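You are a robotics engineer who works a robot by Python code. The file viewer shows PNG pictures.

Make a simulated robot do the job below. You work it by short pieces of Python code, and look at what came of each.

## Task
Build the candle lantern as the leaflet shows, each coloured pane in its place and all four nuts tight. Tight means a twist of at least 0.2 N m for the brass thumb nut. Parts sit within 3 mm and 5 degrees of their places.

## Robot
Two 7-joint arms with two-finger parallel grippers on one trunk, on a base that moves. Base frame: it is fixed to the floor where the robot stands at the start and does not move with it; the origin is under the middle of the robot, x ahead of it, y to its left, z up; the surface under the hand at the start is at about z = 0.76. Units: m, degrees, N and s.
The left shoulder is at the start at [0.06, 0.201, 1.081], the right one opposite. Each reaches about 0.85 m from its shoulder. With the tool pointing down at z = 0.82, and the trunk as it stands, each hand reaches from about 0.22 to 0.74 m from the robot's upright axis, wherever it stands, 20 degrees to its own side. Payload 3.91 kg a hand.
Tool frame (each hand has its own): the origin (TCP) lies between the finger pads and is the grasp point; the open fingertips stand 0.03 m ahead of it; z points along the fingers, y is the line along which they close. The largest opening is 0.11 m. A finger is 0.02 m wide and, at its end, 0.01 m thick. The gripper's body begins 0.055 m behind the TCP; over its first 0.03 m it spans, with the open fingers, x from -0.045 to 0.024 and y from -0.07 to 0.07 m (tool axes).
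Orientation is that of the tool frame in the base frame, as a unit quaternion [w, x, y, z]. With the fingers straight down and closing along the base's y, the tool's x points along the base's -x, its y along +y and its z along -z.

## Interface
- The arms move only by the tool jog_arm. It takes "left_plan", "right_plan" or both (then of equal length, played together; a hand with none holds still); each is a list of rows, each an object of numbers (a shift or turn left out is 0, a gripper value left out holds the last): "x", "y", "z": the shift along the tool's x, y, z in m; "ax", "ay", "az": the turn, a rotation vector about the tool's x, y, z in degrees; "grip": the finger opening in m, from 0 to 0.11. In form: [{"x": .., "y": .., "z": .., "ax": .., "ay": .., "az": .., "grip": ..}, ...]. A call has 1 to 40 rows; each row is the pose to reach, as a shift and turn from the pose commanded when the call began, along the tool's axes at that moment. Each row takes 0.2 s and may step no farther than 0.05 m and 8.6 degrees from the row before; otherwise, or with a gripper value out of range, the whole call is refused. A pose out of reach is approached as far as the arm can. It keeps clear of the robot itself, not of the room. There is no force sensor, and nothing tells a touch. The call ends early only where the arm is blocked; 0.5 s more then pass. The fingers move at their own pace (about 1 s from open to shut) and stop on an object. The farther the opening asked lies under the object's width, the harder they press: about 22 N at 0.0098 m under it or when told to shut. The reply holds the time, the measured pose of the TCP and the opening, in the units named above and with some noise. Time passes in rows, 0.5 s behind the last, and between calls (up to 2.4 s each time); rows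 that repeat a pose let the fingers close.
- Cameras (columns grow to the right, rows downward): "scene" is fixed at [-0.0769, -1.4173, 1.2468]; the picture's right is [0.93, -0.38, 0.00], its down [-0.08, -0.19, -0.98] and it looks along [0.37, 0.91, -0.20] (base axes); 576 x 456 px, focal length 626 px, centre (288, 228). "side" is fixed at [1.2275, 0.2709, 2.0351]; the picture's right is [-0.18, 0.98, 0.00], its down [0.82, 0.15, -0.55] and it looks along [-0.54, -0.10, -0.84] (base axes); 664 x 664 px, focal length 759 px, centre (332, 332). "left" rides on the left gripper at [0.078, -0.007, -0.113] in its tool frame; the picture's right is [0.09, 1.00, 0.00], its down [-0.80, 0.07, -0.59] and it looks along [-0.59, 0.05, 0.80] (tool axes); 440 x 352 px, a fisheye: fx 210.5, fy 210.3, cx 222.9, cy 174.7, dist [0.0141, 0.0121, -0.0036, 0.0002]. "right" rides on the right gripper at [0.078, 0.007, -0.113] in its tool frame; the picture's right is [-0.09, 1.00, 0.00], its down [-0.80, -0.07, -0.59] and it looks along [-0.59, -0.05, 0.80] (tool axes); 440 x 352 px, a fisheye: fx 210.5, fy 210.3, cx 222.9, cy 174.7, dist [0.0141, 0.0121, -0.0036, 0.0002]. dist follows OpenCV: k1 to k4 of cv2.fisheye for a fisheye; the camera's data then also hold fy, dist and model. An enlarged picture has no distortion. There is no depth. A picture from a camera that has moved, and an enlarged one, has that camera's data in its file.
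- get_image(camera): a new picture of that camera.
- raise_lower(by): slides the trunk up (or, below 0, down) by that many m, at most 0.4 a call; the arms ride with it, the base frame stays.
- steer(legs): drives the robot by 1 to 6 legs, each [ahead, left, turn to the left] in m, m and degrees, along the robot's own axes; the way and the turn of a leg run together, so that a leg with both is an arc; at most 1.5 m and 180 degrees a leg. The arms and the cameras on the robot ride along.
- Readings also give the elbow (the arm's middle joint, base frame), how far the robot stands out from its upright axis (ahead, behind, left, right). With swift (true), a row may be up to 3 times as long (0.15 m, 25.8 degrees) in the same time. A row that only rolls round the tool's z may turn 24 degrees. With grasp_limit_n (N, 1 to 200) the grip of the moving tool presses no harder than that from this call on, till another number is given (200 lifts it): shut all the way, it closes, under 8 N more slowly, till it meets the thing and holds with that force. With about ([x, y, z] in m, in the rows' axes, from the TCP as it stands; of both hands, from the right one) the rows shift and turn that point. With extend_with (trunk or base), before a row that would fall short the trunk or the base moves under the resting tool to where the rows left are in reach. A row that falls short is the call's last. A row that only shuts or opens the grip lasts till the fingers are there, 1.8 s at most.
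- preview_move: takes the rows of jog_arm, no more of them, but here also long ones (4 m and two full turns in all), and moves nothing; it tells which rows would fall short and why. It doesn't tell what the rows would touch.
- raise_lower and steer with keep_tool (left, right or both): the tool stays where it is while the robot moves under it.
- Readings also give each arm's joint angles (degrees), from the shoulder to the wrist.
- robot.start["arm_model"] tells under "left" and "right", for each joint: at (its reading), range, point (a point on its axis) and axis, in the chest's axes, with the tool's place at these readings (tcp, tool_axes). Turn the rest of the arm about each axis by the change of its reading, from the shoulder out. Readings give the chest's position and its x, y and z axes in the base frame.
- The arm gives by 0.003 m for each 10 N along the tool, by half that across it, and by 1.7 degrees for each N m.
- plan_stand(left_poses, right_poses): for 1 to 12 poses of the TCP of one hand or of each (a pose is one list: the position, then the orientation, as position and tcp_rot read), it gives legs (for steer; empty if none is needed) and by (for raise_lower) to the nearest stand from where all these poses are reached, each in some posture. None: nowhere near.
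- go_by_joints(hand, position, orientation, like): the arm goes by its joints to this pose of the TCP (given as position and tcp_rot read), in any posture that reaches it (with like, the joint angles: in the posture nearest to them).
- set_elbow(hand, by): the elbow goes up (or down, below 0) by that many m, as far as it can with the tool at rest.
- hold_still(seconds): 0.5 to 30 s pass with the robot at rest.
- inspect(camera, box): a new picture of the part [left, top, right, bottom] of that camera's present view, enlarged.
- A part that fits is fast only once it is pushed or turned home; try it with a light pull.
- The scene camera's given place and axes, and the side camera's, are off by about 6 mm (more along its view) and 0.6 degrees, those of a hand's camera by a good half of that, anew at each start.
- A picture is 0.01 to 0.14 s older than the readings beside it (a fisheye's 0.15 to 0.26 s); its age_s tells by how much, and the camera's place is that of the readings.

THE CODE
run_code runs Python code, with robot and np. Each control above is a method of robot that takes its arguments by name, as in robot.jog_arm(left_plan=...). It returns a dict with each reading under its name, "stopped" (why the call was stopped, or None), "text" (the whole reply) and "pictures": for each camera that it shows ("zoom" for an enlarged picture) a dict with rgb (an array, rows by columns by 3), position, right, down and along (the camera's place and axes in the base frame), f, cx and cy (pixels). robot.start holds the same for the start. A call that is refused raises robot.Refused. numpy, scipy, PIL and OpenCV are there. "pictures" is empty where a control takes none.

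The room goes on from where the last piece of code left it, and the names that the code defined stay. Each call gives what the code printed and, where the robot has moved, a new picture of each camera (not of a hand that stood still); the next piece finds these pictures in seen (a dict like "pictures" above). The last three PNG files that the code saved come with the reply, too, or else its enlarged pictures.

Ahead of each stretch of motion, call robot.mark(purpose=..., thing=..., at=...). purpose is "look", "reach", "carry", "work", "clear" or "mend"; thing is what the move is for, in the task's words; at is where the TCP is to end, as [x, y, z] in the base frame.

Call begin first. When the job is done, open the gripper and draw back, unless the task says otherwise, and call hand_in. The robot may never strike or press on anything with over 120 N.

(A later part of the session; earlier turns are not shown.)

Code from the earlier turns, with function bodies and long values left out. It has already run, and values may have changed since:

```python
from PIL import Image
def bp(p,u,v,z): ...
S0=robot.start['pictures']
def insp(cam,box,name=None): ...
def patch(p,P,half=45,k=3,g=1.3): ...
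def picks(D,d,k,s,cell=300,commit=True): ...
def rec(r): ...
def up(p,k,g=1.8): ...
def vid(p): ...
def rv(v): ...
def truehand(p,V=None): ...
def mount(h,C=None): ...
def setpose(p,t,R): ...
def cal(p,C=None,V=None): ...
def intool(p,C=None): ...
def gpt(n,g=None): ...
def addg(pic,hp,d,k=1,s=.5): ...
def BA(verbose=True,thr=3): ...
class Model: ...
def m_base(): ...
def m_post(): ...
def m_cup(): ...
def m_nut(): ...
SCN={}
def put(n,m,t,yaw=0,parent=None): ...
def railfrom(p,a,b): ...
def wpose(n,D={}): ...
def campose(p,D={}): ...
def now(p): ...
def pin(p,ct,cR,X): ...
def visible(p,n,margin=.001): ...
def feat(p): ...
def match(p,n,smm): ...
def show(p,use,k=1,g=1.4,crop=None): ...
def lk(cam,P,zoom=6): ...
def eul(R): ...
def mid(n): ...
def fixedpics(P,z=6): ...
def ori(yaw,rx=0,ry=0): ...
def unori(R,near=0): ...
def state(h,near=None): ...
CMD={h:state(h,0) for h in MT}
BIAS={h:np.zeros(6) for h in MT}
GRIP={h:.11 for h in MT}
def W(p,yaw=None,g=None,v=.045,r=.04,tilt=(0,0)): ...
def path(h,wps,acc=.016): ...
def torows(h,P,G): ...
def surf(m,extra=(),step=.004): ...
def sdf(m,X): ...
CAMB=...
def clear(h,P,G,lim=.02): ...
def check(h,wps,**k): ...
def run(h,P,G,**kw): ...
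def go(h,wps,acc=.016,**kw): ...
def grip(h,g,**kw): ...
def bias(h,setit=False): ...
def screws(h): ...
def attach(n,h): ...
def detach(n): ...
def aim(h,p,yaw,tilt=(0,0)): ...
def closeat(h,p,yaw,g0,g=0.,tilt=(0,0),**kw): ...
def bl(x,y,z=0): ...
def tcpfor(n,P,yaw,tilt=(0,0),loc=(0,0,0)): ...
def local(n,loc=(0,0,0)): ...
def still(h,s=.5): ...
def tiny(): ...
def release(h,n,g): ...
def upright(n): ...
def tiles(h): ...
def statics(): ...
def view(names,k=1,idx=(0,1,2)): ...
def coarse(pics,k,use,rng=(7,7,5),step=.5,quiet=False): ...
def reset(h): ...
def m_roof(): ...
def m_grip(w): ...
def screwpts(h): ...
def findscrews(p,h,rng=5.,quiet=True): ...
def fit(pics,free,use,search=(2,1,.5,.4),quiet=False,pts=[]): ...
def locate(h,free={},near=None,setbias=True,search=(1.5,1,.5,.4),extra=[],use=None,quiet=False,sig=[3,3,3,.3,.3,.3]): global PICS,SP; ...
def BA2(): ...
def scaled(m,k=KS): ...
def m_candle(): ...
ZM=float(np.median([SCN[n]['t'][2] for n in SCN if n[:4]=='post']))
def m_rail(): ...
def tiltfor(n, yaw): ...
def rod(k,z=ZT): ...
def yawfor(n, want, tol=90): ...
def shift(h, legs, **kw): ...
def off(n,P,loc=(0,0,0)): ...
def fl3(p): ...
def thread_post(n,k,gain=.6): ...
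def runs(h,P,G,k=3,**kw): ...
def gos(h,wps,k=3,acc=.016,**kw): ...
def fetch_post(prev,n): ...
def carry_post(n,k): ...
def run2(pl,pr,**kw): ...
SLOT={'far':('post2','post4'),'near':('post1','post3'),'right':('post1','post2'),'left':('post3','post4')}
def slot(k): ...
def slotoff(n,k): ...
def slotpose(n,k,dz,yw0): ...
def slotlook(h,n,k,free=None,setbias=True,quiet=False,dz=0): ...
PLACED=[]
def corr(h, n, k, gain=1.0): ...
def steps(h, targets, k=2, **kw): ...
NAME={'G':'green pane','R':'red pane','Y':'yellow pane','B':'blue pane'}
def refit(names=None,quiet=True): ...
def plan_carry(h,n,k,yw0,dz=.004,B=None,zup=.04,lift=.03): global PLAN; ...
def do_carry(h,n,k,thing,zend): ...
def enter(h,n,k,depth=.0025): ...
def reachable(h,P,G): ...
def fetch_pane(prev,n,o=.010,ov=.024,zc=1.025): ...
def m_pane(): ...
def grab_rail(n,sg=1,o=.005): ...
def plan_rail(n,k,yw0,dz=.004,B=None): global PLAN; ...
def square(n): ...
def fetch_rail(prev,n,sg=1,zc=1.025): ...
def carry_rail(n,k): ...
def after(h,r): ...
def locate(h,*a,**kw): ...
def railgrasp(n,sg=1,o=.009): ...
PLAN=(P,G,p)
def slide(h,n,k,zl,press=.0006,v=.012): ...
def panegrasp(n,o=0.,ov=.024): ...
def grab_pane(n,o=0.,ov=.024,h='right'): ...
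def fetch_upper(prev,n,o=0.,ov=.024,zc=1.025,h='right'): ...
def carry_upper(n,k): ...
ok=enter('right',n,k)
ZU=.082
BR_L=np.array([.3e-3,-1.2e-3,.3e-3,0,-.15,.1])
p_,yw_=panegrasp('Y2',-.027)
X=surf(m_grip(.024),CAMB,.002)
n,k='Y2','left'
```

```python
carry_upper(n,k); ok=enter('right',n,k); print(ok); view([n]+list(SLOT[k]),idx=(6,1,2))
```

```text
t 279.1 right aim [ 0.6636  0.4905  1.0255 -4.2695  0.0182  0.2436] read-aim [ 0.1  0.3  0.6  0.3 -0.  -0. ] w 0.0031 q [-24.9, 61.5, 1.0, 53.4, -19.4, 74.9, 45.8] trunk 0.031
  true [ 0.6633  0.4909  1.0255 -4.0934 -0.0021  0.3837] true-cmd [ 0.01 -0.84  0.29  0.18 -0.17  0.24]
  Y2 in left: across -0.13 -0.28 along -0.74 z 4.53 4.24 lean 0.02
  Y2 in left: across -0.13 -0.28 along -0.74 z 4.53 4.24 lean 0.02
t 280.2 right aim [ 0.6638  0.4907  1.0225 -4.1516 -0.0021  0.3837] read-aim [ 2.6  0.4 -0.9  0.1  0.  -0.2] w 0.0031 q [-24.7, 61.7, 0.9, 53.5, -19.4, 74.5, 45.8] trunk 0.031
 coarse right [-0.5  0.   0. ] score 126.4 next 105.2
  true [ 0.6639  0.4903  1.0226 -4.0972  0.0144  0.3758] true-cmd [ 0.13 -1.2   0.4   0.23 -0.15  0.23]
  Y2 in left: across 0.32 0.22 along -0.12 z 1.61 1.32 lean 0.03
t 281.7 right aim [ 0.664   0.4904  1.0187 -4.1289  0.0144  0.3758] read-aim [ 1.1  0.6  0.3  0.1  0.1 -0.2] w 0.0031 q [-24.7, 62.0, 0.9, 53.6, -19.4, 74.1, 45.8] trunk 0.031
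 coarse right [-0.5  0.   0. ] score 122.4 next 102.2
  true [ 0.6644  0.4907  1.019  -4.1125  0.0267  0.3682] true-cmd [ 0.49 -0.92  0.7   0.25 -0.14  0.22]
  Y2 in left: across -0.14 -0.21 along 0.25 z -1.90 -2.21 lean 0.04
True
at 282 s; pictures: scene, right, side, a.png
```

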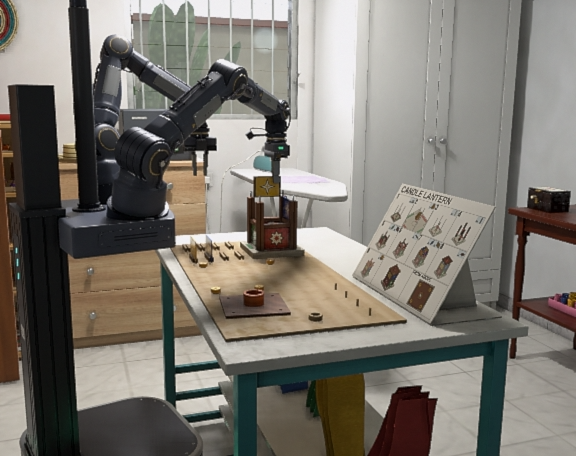

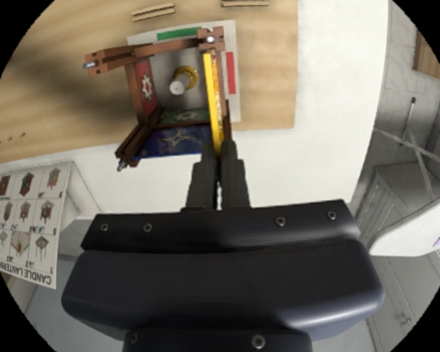

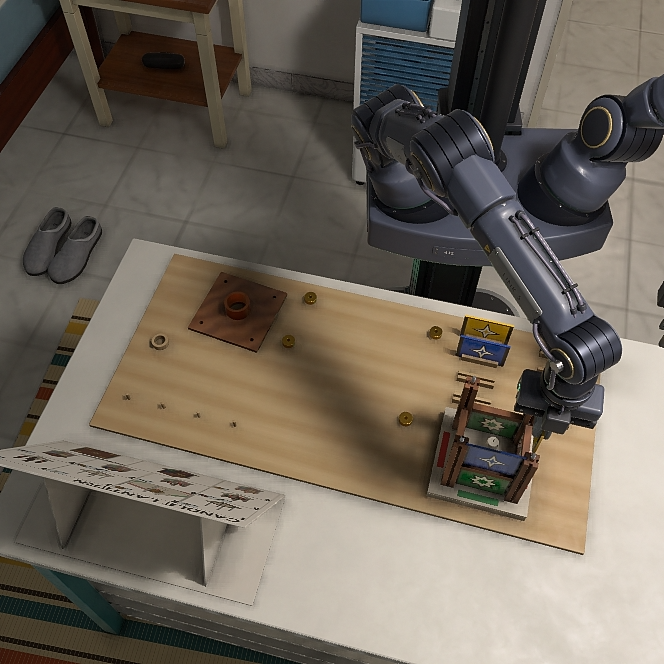

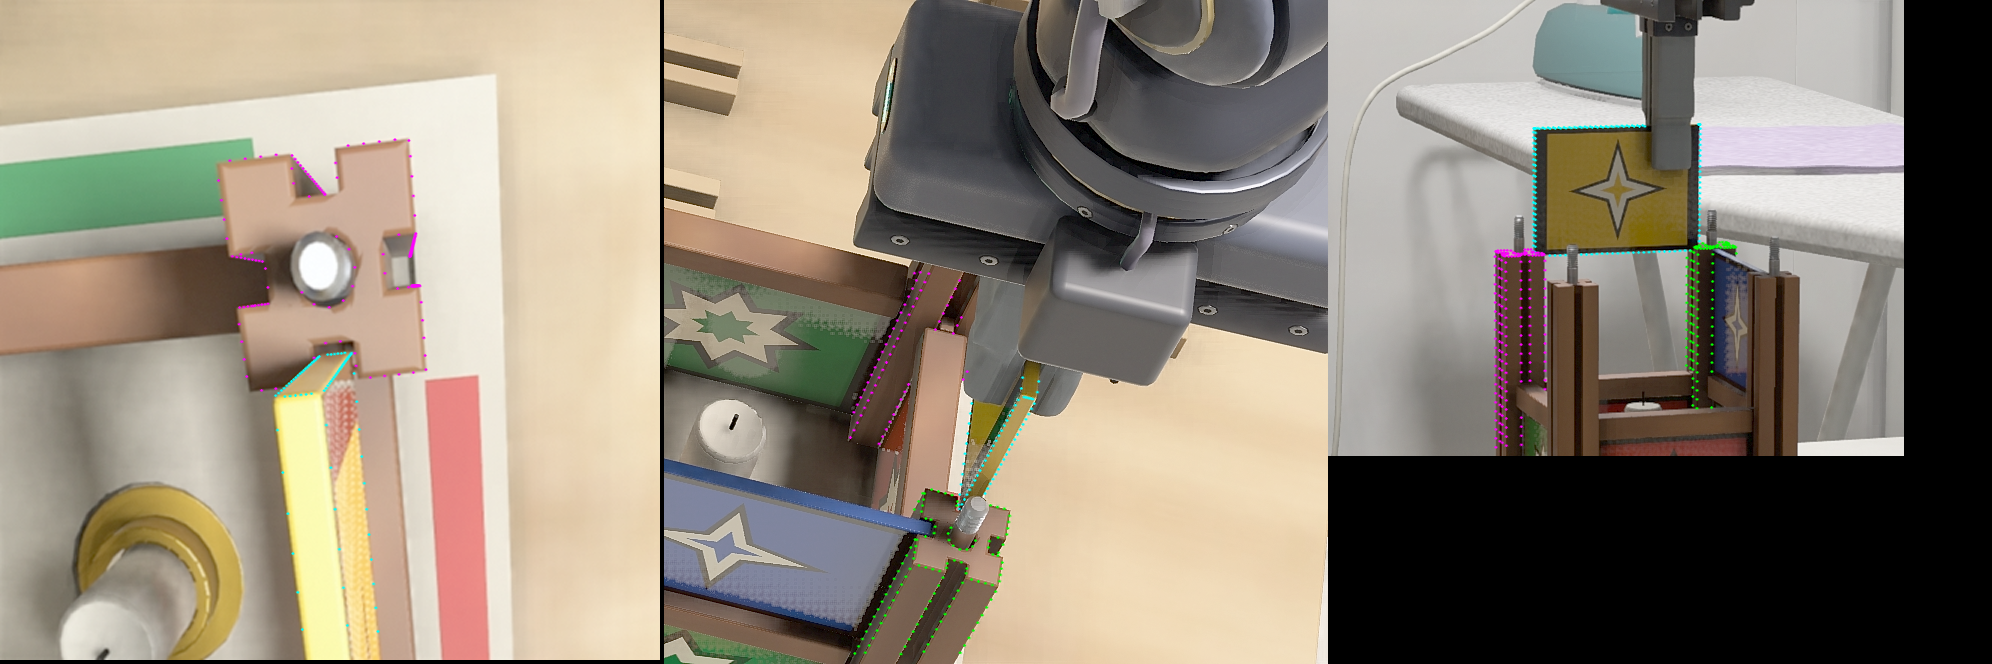

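```python
square(n); assert slide('right',n,k,ZU)
fetch_upper('Y2','B1'); n,k='B1','near'; c=plan_carry('right',n,k,85.4,B=BR_L); assert reachable('right',*PLAN[:2])
carry_upper(n,k); ok=enter('right',n,k); print(ok); Image.fromarray(show(PICS[6],[n]+list(SLOT[k]),1.2,1.8)).save('a.png')
```

```text
8 Y2-base:5.1@0 Y2-post3:0.3@7 Y2-post4:0.4@7 hand-post4:4.1@7 Y2-rail4:-0.7@7
t 283.8 right aim [ 0.6636  0.4903  0.9495 -4.2185  0.0136  0.1843] read-aim [ 1.1 -0.2  1.2 -0.5 -0.1 -0.3] w 0.0031 q [-22.5, 66.9, 1.0, 57.2, -21.4, 65.5, 47.7] trunk 0.031
  true [ 0.6636  0.4906  0.9502 -4.632  -0.19    0.1787] true-cmd [ 0.14 -0.87  1.14 -0.18 -0.36  0.23]
  Y2 in left: across -0.11 0.23 along -0.30 z -71.27 -71.15 lean -0.20
   Y2 (array([ 0.03, 55.14, 81.58]), array([  0.07,  -0.2 , -89.99]))
t 284.6 right aim [ 0.6636  0.4903  0.9495 -4.2185  0.0136  0.1843] read-aim [ 2.6  0.1 -1.7 -0.4  0.2 -0.4] w 0.0241 q [-22.3, 66.8, 1.1, 57.6, -21.4, 64.8, 47.7] trunk 0.031
22 hand-base:16.2@0 hand-post4:4.5@0 hand-B2:12.9@0 hand-Y2:9.4@0 hand-B1:10.0@21 hand-Y1:17.9@21
t 290.1 right aim [ 0.4147  0.415   0.8452 85.27    0.      0.    ] read-aim [ 1.3  2.  -1.   0.1  0.1 -0.1] w 0.0241 q [-27.4, 57.6, 3.3, 118.3, -56.6, 24.4, 9.4] trunk 0.031
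 coarse right [-0.5 -0.5  0.5] score 36.9 next 25.4
  true [ 0.4144  0.415   0.8459 85.3791  0.0228 -0.1414] true-cmd [-0.33 -1.54  1.46  0.16 -0.13 -0.14]
  post1 [-54.8 -55.  152.9]; post2 [ 55.  -54.4 152.9]; post3 [-54.6  54.6 152.8]; post4 [ 55.   55.3 152.8]; G2 [55.2  0.  -0.1]; R2 [  0.4 -54.4   0.5]; R1 [ 1.3 55.5  0.8]; G1 [-54.2  -0.6   0.6]; rail3 [55.  -0.4 69.9]; rail4 [ 0.6 55.3 69.8]; rail2 [  0.  -54.4  70. ]; rail1 [-54.4  -0.4  69.8]; B2 [54.8  0.6 82.3]; Y2 [-0.5 55.6 81.5]
offset [-0.0309  0.3335 -0.7574]
t 290.9 right aim [ 0.4144  0.415   0.8459 85.3791  0.0228 -0.1414] read-aim [ 1.1  2.  -2.3  0.   0.1  0.1] w 0.0029 q [-27.2, 57.7, 3.6, 118.1, -56.3, 24.7, 9.1] trunk 0.031
 coarse right [ 0.5  0.5 -0.5] score 32.8 next 24.6
  true [ 0.4153  0.4157  0.8456 85.3496 -0.1041 -0.1427] true-cmd [ 0.65 -0.81  1.19  0.13 -0.25 -0.14]
in hand [0.0005 0.0005 0.0761] [-179.81   -0.41  -90.04] 0.0029
18 B1-mat:1.6@0 B1-stB1:0.1@0 B1-base:5.1@17 B1-post1:4.0@17 B1-post3:4.1@17 B1-Y2:10.1@17
t 295.2 right aim [ 0.5769  0.4426  1.0253 85.389  -0.1934  0.0156] read-aim [-0.3  0.9 -0.3 -0.   0.1 -0.3] w 0.0029 q [-14.3, 47.0, 19.8, 83.8, -35.2, 66.2, -27.6] trunk 0.031
 coarse right [ 0.  -1.  -0.5] score 107.1 next 86.4
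  true [ 0.5774  0.4423  1.0256 85.31   -0.1988 -0.166 ] true-cmd [ 0.72 -1.54  0.62 -0.08 -0.16 -0.08]
  B1 in near: across 1.00 0.91 along -0.50 z 4.59 4.53 lean -0.10
  B1 in near: across 1.00 0.91 along -0.50 z 4.59 4.53 lean -0.10
t 296.3 right aim [ 0.5768  0.4427  1.0223 85.2753 -0.1988 -0.166 ] read-aim [ 0.   1.1 -1.6  0.1  0.1 -0.1] w 0.0029 q [-14.3, 47.2, 19.6, 84.1, -35.3, 65.7, -27.4] trunk 0.031
 coarse right [ 0.   0.  -0.5] score 107.9 next 83.9
  true [ 0.5769  0.443   1.0224 85.341  -0.1785 -0.1407] true-cmd [ 0.79 -1.24  0.71 -0.01 -0.14 -0.06]
  B1 in near: across 0.37 0.30 along 0.15 z 1.30 1.26 lean -0.08
t 297.8 right aim [ 0.5767  0.4429  1.0186 85.3199 -0.1785 -0.1407] read-aim [ 0.9  2.4 -1.3  0.1  0.1 -0.1] w 0.0029 q [-14.3, 47.6, 19.5, 84.4, -35.5, 65.1, -27.1] trunk 0.031
 coarse right [ 0.5 -0.5  0. ] score 102.8 next 84.3
  true [ 0.5766  0.443   1.0184 85.3066 -0.2367 -0.2305] true-cmd [ 0.75 -1.13  0.49 -0.03 -0.19 -0.15]
  B1 in near: across 0.38 0.20 along 0.21 z -2.71 -2.73 lean -0.18
True
at 298 s; pictures: scene, right, side, a.png
```

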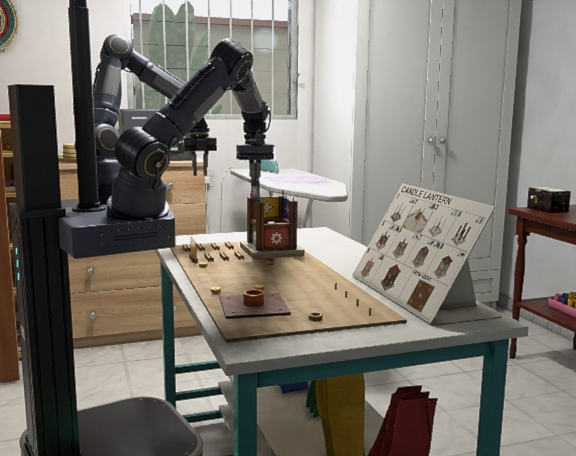

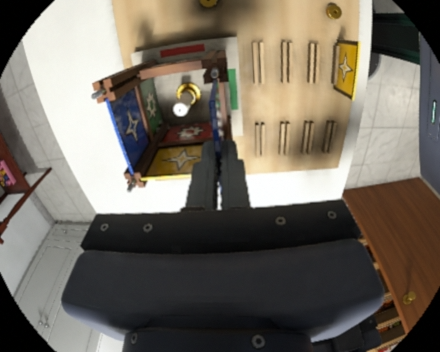

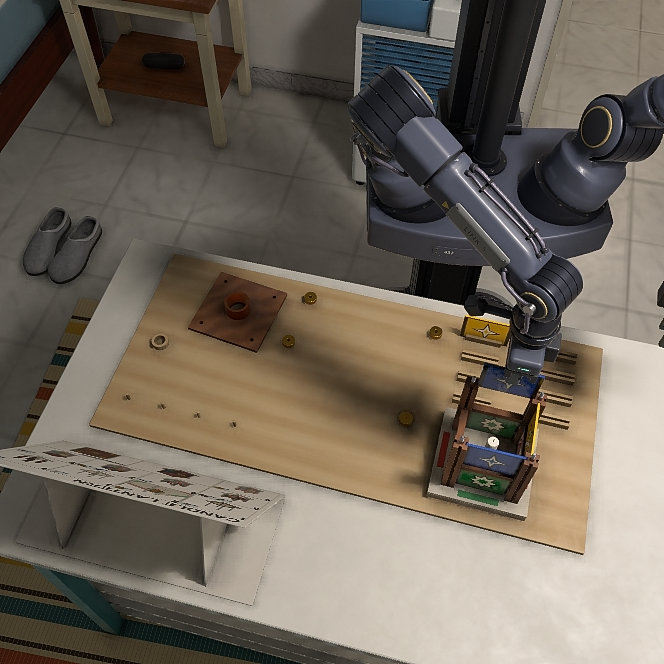

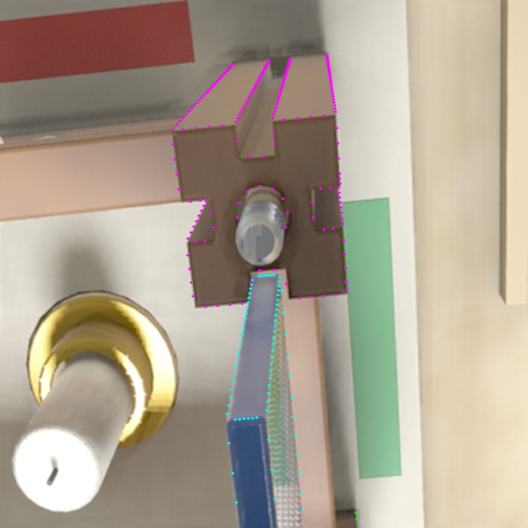

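```python
print('plate front',bp(cal(S0['side']),522,248,.96),bp(cal(S0['side']),522,266,.875))
square(n); assert slide('right',n,k,ZU)
fetch_upper('B1','Y1'); n,k='Y1','right'; c=plan_carry('right',n,k,-4.6,B=BR_L); assert reachable('right',*PLAN[:2])
carry_upper(n,k); ok=enter('right',n,k); print(ok); Image.fromarray(show(PICS[6],[n]+list(SLOT[k]),1.2,1.8)).save('a.png')
```

```text
plate front [0.2814 0.4506 0.96  ] [0.2522 0.4672 0.875 ]
8 B1-base:5.1@5 B1-post1:0.3@0 B1-post3:0.4@0 B1-rail1:-0.3@7
t 299.7 right aim [ 0.5767  0.4428  0.9498 85.2941 -0.2023  0.0166] read-aim [-0.6  1.  -0.2  0.1  0.1 -0.3] w 0.0029 q [-13.3, 53.8, 16.4, 86.9, -38.8, 56.1, -25.1] trunk 0.031
 coarse right [0.  0.5 0.5] score 59.6 next 48.9
  true [ 0.577   0.4435  0.9505 85.394  -0.2977 -0.0598] true-cmd [ 1.14 -0.55  1.38  0.09 -0.23 -0.13]
  B1 in near: across 0.35 0.22 along 0.58 z -70.89 -70.61 lean -0.04
   B1 (array([-54.25,   0.31,  82.16]), array([ 0.17, -0.04,  0.07]))
t 300.7 right aim [ 0.5767  0.4428  0.9498 85.2941 -0.2023  0.0166] read-aim [ 1.3  1.8 -1.6  0.1  0.2 -0.2] w 0.0241 q [-13.4, 54.0, 16.3, 86.8, -38.9, 56.1, -25.0] trunk 0.031
16 hand-B1:9.0@0 hand-Y1:10.0@15
t 304.4 right aim [ 0.3669  0.4189  0.8453 85.3     0.      0.    ] read-aim [ 0.6  0.5 -1.3  0.1 -0.1 -0.2] w 0.0241 q [-35.6, 58.1, 1.7, 123.9, -60.6, 20.2, 21.8] trunk 0.031
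 coarse right [ 0. -1.  0.] score 19.2 next 12.4
  true [ 0.3677  0.4189  0.8456 85.2698 -0.1201 -0.039 ] true-cmd [ 0.79 -1.58  1.05  0.02 -0.27 -0.04]
  post1 [-54.7 -55.  153. ]; post2 [ 55.  -54.4 152.9]; post3 [-54.5  54.5 153. ]; post4 [ 54.9  55.3 152.8]; G2 [55.2  0.  -0.1]; R2 [  0.4 -54.4   0.5]; R1 [ 1.3 55.5  0.8]; G1 [-54.3  -0.6   0.5]; rail3 [55.  -0.4 69.8]; rail4 [ 0.6 55.3 69.8]; rail2 [  0.  -54.5  70. ]; rail1 [-54.6  -0.4  70. ]; B2 [54.8  0.7 82.3]; Y2 [-0.6 55.6 81.4]; B1 [-54.3   0.1  82.4]
offset [-0.0795 -0.7822 -0.35  ]
t 305.3 right aim [ 0.3669  0.419   0.8456 85.3     0.      0.    ] read-aim [ 0.3  1.2 -2.6  0.1  0.2 -0. ] w 0.0031 q [-35.6, 58.2, 1.6, 123.9, -60.7, 19.9, 21.8] trunk 0.031
 coarse right [0. 0. 1.] score 16.6 next 10.5
  true [ 0.3675  0.4191  0.8451 85.2876  0.0691 -0.1436] true-cmd [ 1.32 -1.41  0.56  0.01 -0.2  -0.18]
in hand [0.     0.0005 0.0754] [-179.94   -0.42  -90.04] 0.0031
25 Y1-mat:2.5@0 Y1-stY1:-0.7@0 Y1-base:5.0@24 Y1-post1:4.0@24 Y1-post2:4.1@24 Y1-B1:9.7@24 Y1-B2:9.6@24
t 311.1 right aim [ 0.6268  0.3828  1.0246 -3.9705  0.0043  0.0613] read-aim [ 2.6  0.4 -0.2  0.2  0.1  0. ] w 0.0033 q [-16.6, 44.9, 2.2, 79.6, -22.8, 63.9, 43.2] trunk 0.031
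  true [ 0.6279  0.3828  1.025  -3.5992  0.0323  0.3471] true-cmd [ 1.45 -1.23  0.62  0.37 -0.12  0.39]
  Y1 in right: across 0.64 -0.08 along 0.55 z 4.62 4.06 lean 0.08
  Y1 in right: across 0.64 -0.08 along 0.55 z 4.62 4.06 lean 0.08
t 312.2 right aim [ 0.6276  0.383   1.0221 -3.8856  0.0323  0.3471] read-aim [ 0.1  0.6 -1.  -0.4  0.1 -0.4] w 0.0033 q [-16.8, 45.1, 2.0, 80.1, -22.8, 63.4, 43.9] trunk 0.031
 coarse right [-1.  0. -1.] score 101.6 next 81.0
  true [ 0.6265  0.3834  1.0211 -4.1135  0.0051  0.3371] true-cmd [ 0.4  -0.83 -0.38  0.14 -0.15  0.38]
  Y1 in right: across -0.25 -0.05 along -0.84 z 0.78 0.29 lean 0.05
t 313.7 right aim [ 0.6269  0.3833  1.0183 -4.0519  0.0051  0.3371] read-aim [ 1.3  0.9  0.7 -0.2  0.1 -0.3] w 0.0033 q [-16.7, 45.4, 1.9, 80.0, -22.9, 63.0, 44.0] trunk 0.031
  true [ 0.6271  0.3836  1.0184 -4.0826  0.0075  0.3761] true-cmd [ 0.57 -0.44 -0.31  0.11 -0.15  0.41]
  Y1 in right: across -0.50 -0.29 along -0.31 z -2.00 -2.55 lean 0.03
True
at 314 s; pictures: scene, right, side, a.png
```

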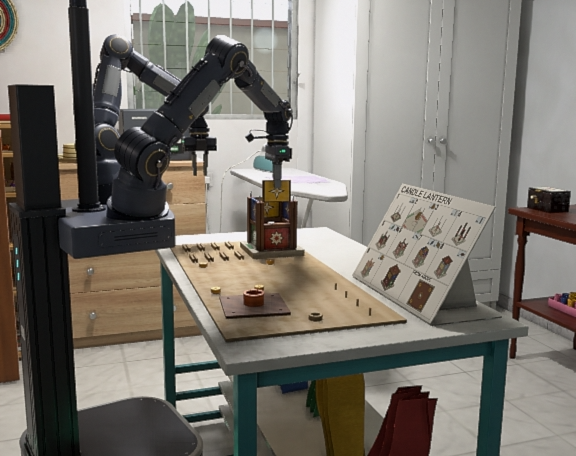

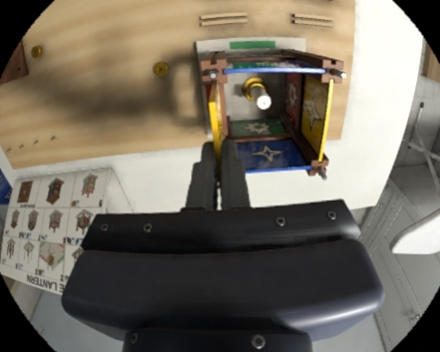

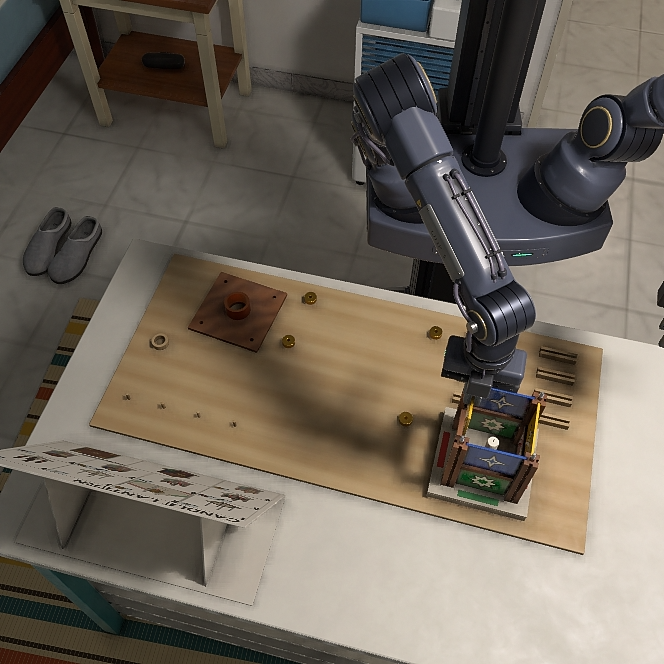

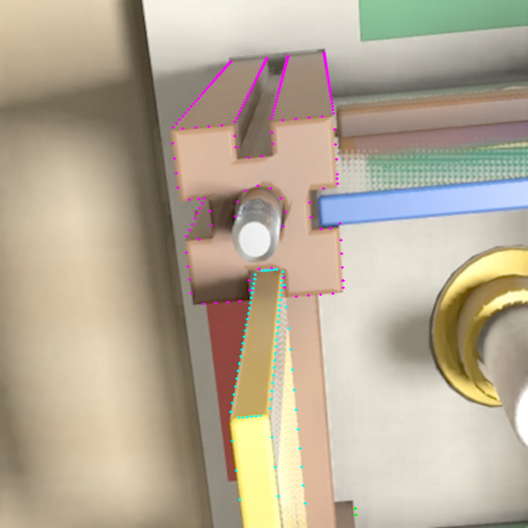

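```python
square(n); assert slide('right',n,k,ZU)
h='right'; s=state(h); robot.mark(purpose='clear',thing='yellow pane',at=fl3([s[0],s[1],1.025]))
release(h,'Y1',.024); PLACED.append('Y1'); upright('Y1'); BIAS[h]=np.array([.4e-3,-.6e-3,.8e-3,0,-.15,.15]); s=CMD[h]+BIAS[h]
t,R=wpose('roof'); yw=eul(R)[2]; p=np.r_[t[:2],ZM+.0415]; print(p,yw)
wp=[W([s[0],s[1],.985],s[3],v=.03,r=0,tilt=tuple(s[4:])),W([s[0],s[1],1.025],r=.025),W([.56,.25,1.02],r=.08,g=.072),W(p+[0,0,.11],yw,r=.06),W(p+[0,0,.03],r=0),W(p,v=.01)]
P,G=path(h,wp); print(len(P),clear(h,P,G,.02),reachable(h,P,G)); tiny()
```

```text
8 Y1-base:5.1@0 Y1-post1:0.3@7 Y1-post2:0.3@7 Y1-rail2:-0.6@7
t 315.7 right aim [ 0.6267  0.383   0.949  -4.0016  0.0031  0.0437] read-aim [ 0.8  0.4 -0.6 -0.2  0.2 -0.4] w 0.0033 q [-15.2, 51.2, 0.1, 83.4, -24.5, 53.0, 45.3] trunk 0.031
 coarse right [0. 0. 1.] score 65.1 next 46.6
  true [ 0.6268  0.3831  0.9509 -4.1314  0.1968 -0.1043] true-cmd [ 0.51 -0.75  1.44  0.01  0.04  0.23]
  Y1 in right: across -0.26 -0.21 along 0.09 z -70.65 -70.28 lean 0.23
   Y1 (array([  0.26, -54.48,  82.45]), array([  0.23,   0.23, -89.48]))
t 316.4 right aim [ 0.6267  0.383   0.949  -4.0016  0.0031  0.0437] read-aim [ 1.3  0.5 -1.  -0.2  0.1 -0.4] w 0.0241 q [-15.2, 51.4, 0.1, 83.2, -24.5, 53.1, 45.2] trunk 0.031
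[ 0.3906 -0.0717  0.8108] -10.84
21 hand-Y1:9.9@0 hand-roof:3.3@20 hand-mat:11.5@20 True
at 316 s; pictures: scene, right, side, a.png
```

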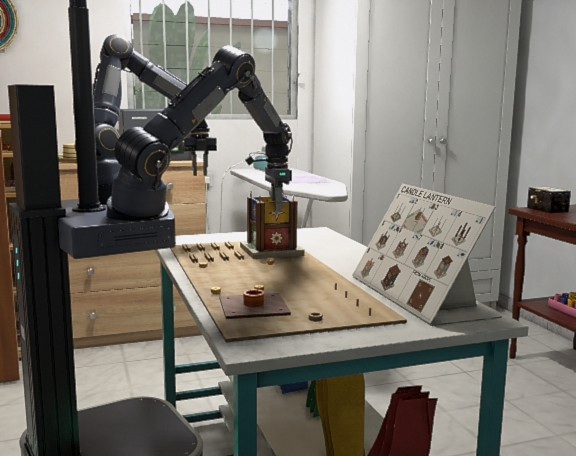

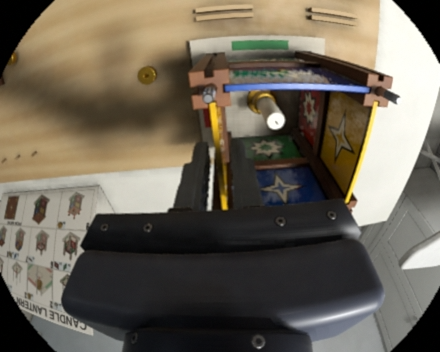

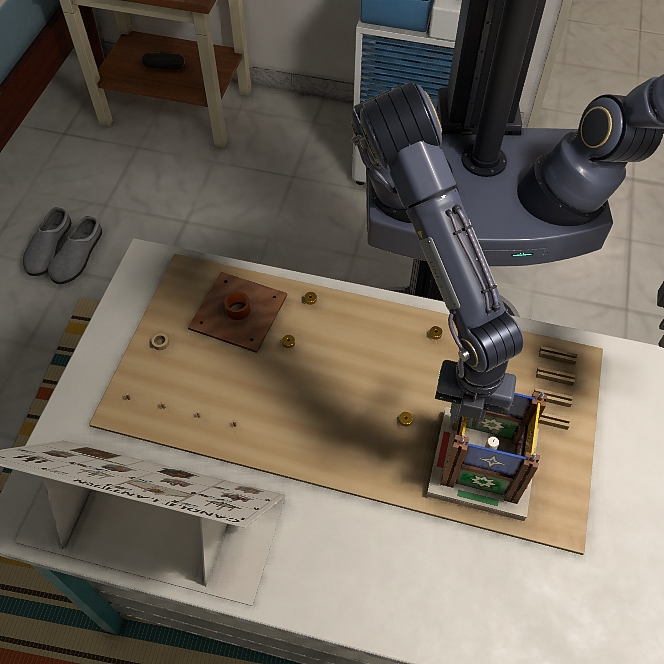

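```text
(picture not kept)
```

```python
import inspect as _i
print(np.round(np.array(P),4)); print(G); print(p,yw,h)
print(CMD,BIAS,GRIP)
```

```text
[[  0.6263   0.3838   0.9568  -4.145    0.1522  -0.3321]
 [  0.6263   0.3838   0.979   -4.145    0.1522  -0.3321]
 [  0.6252   0.3816   1.0125  -4.145    0.1506  -0.2027]
 [  0.6077   0.3467   1.0228  -4.145    0.15    -0.15  ]
 [  0.5883   0.308    1.0212  -4.1589   0.15    -0.15  ]
 [  0.5688   0.2695   1.0174  -4.3403   0.15    -0.15  ]
 [  0.5493   0.2315   1.0108  -4.7328   0.15    -0.15  ]
 [  0.5297   0.1939   1.0016  -5.3347   0.15    -0.15  ]
 [  0.5103   0.157    0.9903  -6.0938   0.15    -0.15  ]
 [  0.4908   0.12     0.9789  -6.8629   0.15    -0.15  ]
 [  0.4714   0.083    0.9675  -7.632    0.15    -0.15  ]
 [  0.4519   0.0461   0.9561  -8.4011   0.15    -0.15  ]
 [  0.4324   0.0091   0.9447  -9.1702   0.15    -0.15  ]
 [  0.413   -0.0277   0.9331  -9.9377   0.15    -0.15  ]
 [  0.3962  -0.0597   0.9101 -10.6025   0.15    -0.15  ]
 [  0.3902  -0.0711   0.8734 -10.8398   0.15    -0.15  ]
 [  0.3902  -0.0711   0.8478 -10.84     0.15    -0.15  ]
 [  0.3902  -0.0711   0.8357 -10.84     0.15    -0.15  ]
 [  0.3902  -0.0711   0.8261 -10.84     0.15    -0.15  ]
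 [  0.3902  -0.0711   0.8165 -10.84     0.15    -0.15  ]
 [  0.3902  -0.0711   0.81   -10.84     0.15    -0.15  ]]
[0.024, 0.024, 0.024, 0.072, 0.072, 0.072, 0.072, 0.072, 0.072, 0.072, 0.072, 0.072, 0.072, 0.072, 0.072, 0.072, 0.072, 0.072, 0.072, 0.072, 0.072]
[ 0.3906 -0.0717  0.8108] -10.84 right
{'right': array([ 0.6263,  0.3838,  0.9494, -4.145 ,  0.1522, -0.3321]), 'left': array([  0.462 ,   0.6796,   1.0296, -94.6047,  -0.0853,   0.0416])} {'right': array([ 0.0004, -0.0006,  0.0008,  0.    , -0.15  ,  0.15  ]), 'left': array([-0.002 ,  0.0004,  0.0004, -0.0953,  0.0853, -0.0416])} {'right': 0.024, 'left': 0.024}
at 316 s; pictures: none, as the robot has not moved
```

```python
robot.mark(purpose='reach',thing='roof',at=fl3(p))
runs('right',P,G,k=2); locate('right'); refit()
print('roof',wpose('roof')[0],eul(wpose('roof')[1]))
locate('right',{'roof':[1.5,1.5,.2,.1,.1,1]})
print('roof',wpose('roof')[0],eul(wpose('roof')[1]), 'hand',state('right'))
view(['roof','right'])
```

```text
t 321.9 right aim [  0.3906  -0.0717   0.8108 -10.84     0.       0.    ] read-aim [-0.6  2.  -2.2  0.2 -0.1  0. ] w 0.0725 q [51.0, 36.2, -13.3, 116.7, -10.9, 10.3, -29.8] trunk 0.031
 fit right [0.06 0.21 0.23 0.16 0.02 0.07] sd [0.03 0.04 0.07 0.03 0.03 0.03]
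   right/roof:233,0.32 right/nut1:56,0.27 right/nut2:63,0.19
   screws px si(0.2,0.1) si(-0.1,-0.3) si(-0.1,-0.4) sc(0.3,-0.2) sc(0.4,-0.3)
  true [  0.3907  -0.07     0.8105 -10.6279   0.1107   0.0855] true-cmd [ 0.51  1.06  0.51  0.21 -0.04  0.24]
  post1 [-54.8 -55.  153. ]; post2 [ 54.9 -54.5 152.9]; post3 [-54.5  54.5 153. ]; post4 [ 55.   55.3 152.8]; G2 [55.2  0.  -0.1]; R2 [  0.4 -54.4   0.5]; R1 [ 1.3 55.5  0.8]; G1 [-54.3  -0.6   0.5]; rail3 [55.  -0.3 69.8]; rail4 [ 0.6 55.4 69.8]; rail2 [  0.  -54.6  70. ]; rail1 [-54.7  -0.4  70. ]; B2 [54.7  0.8 82.2]; Y2 [-0.6 55.6 81.4]; B1 [-54.3   0.1  82.4]; Y1 [  0.5 -54.3  82.9]
roof [ 0.3906 -0.0717  0.7695] [  0.     0.   -10.84]
 fit right [0.04 0.04 0.13 0.06 0.   0.06] sd [0.04 0.04 0.06 0.03 0.04 0.03]
 fit roof [ 0.01  0.03  0.04 -0.01 -0.02  0.  ] sd [0.03 0.03 0.04 0.03 0.04 0.03]
   right/roof:235,0.29 side/roof:231,0.06 scene/roof:269,0.11 right/nut1:57,0.28 right/nut2:63,0.17
   screws px si(0.1,0.2) si(-0.1,-0.4) si(-0.1,-0.4) sc(0.4,-0.1) sc(0.4,-0.2)
  true [  0.3907  -0.07     0.8105 -10.6328   0.1522   0.0982] true-cmd [0.52 1.07 0.51 0.21 0.   0.25]
roof [ 0.3906 -0.0717  0.7695] [ -0.    -0.03 -10.84] hand [  0.3907  -0.07     0.8105 -10.6328   0.1522   0.0982]
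at 322 s; pictures: scene, right, side, a.png
```

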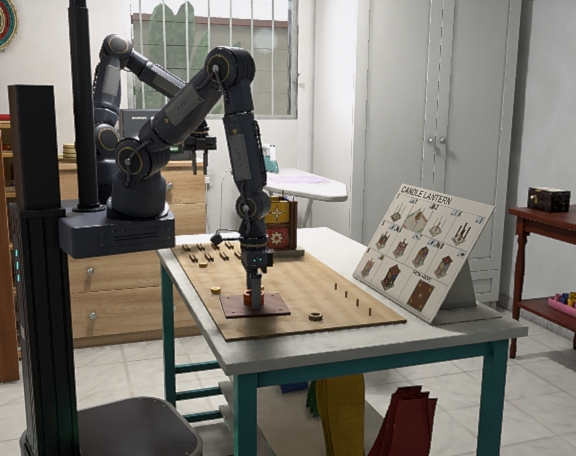

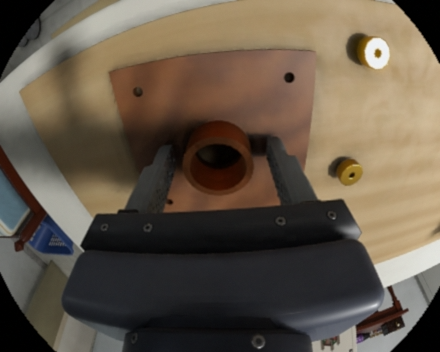

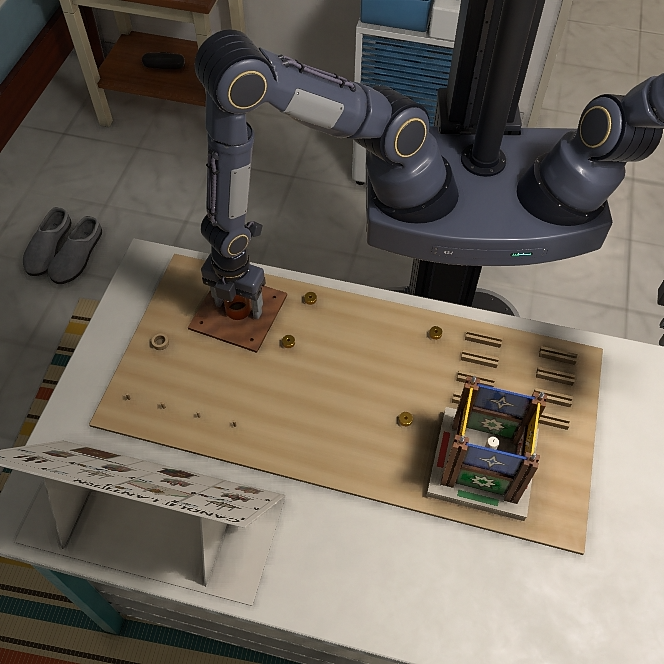

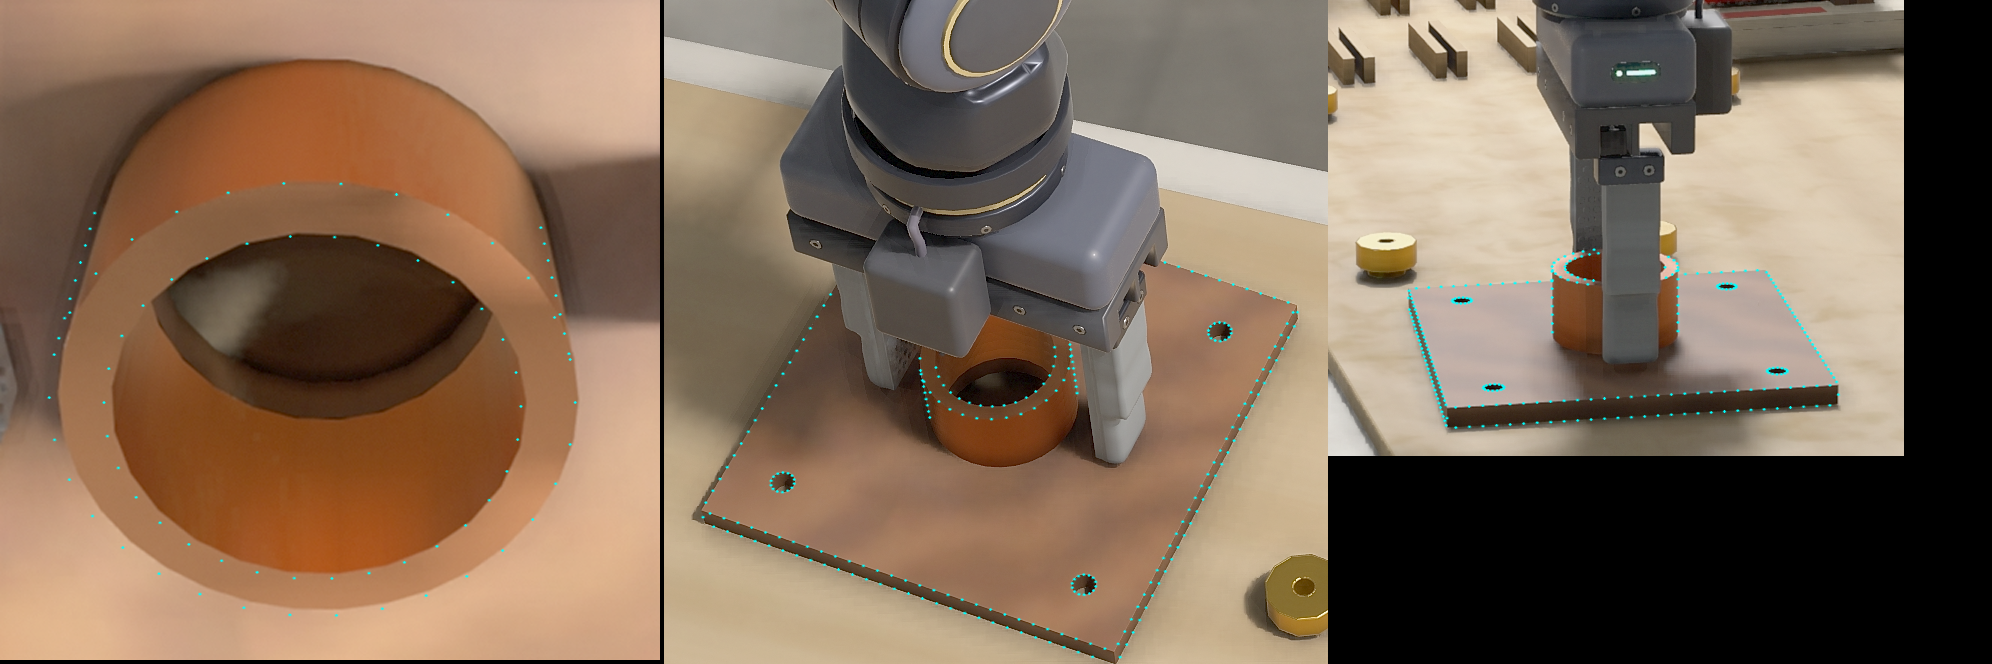

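```python
print(BIAS['right'])
s=CMD['right']+np.array([-.0001,-.0011,0,-.1,0,0])
run('right',[s,s,s],[.06,.06,0.]); 
locate('right',{'roof':[1.,1.,.2,.1,.1,1]})
print('roof',wpose('roof')[0],eul(wpose('roof')[1]), 'hand',state('right'))
view(['roof','right'])
```

```text
[0.0005 0.0011 0.0005 0.2072 0.0022 0.2482]
t 323.8 right aim [  0.3906  -0.0711   0.8105 -10.7328   0.1522   0.0982] read-aim [ 0.7 -1.4 -0.2 -0.5 -0.  -0.1] w 0.0494 q [51.5, 36.0, -12.8, 116.5, -10.7, 10.8, -29.8] trunk 0.031
 fit right [-0.28  0.06  0.03  0.03  0.17 -0.04] sd [0.03 0.04 0.05 0.03 0.03 0.03]
 fit roof [-0.1   0.27  0.01 -0.03 -0.03 -0.  ] sd [0.03 0.03 0.03 0.03 0.04 0.03]
   right/roof:266,0.07 side/roof:214,0.05 scene/roof:271,0.12 right/nut1:60,0.27 right/nut2:63,0.15
   screws px si(0.4,-0.1) si(0.0,-0.4) si(0.0,-0.1) sc(-0.3,0.1) sc(-0.3,-0.1)
  true [  0.3908  -0.0716   0.8108 -11.1159   0.1515   0.2811] true-cmd [ 0.71  0.59  0.82 -0.18  0.    0.43]
roof [ 0.3905 -0.0714  0.7695] [ -0.02  -0.06 -10.84] hand [  0.3908  -0.0716   0.8108 -11.1159   0.1515   0.2811]
at 324 s; pictures: scene, right, side, a.png
```

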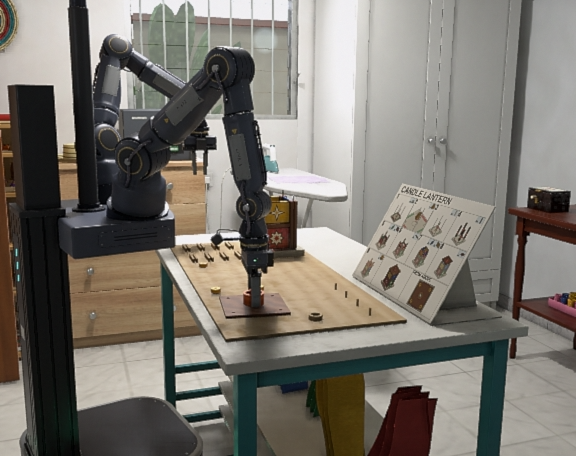

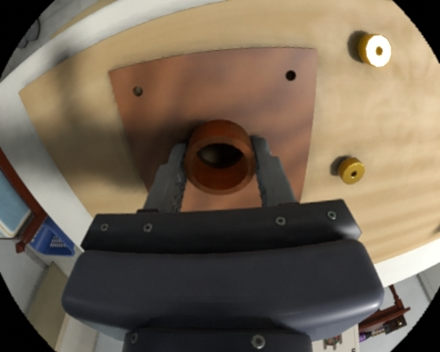

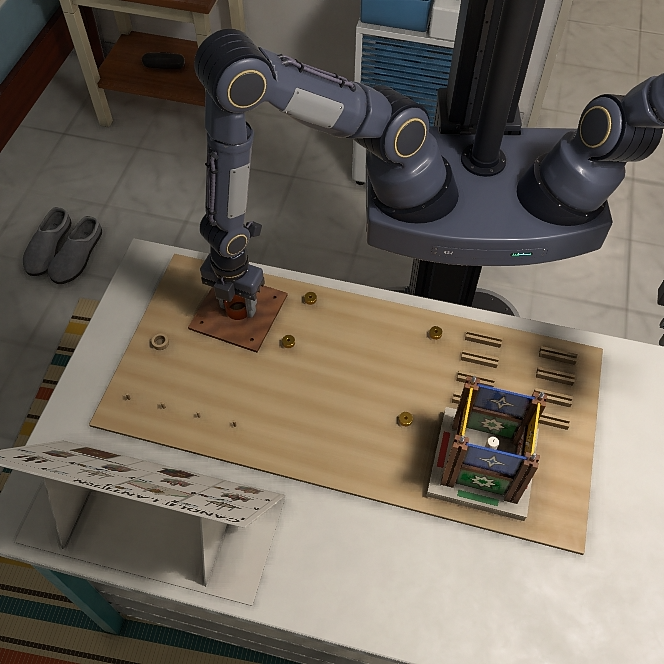

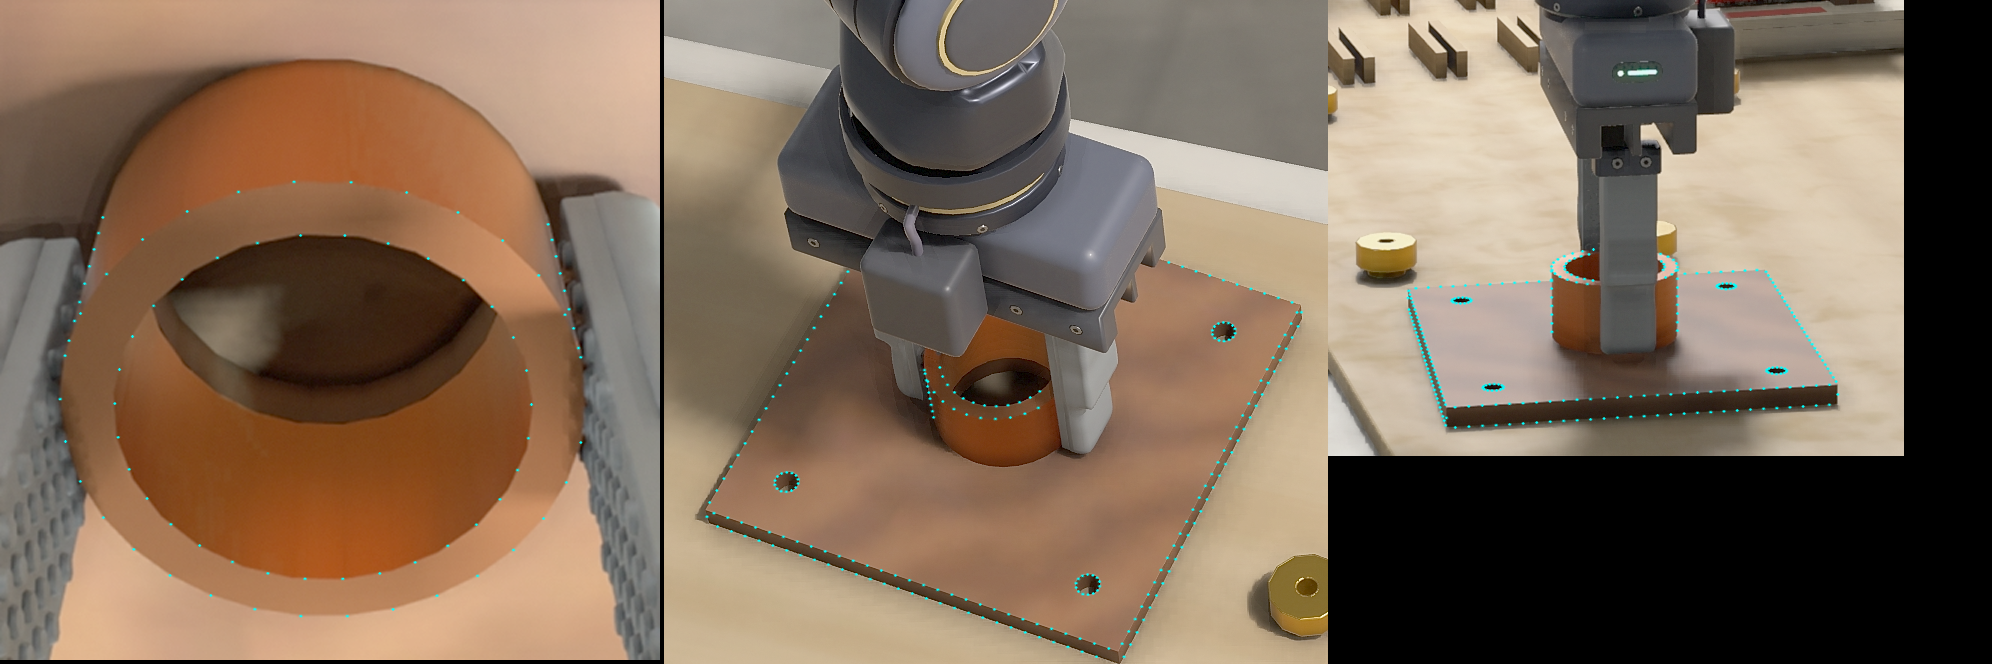

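```python
attach('roof','right')
print(SCN['roof']['t'],eul(SCN['roof']['R']))
a=insp('scene',[350,175,500,325]); b=lk('side',bl(0,0,.1),5)
from PIL import Image
Image.fromarray(a['rgb']).resize((1152,int(1152*a['rgb'].shape[0]/a['rgb'].shape[1])),Image.LANCZOS).save('b.png'); Image.fromarray(b['rgb']).save('a.png')
```

```text
[0.0001 0.0001 0.0413] [179.88   0.36 179.72]
at 324 s; pictures: b.png, a.png
```

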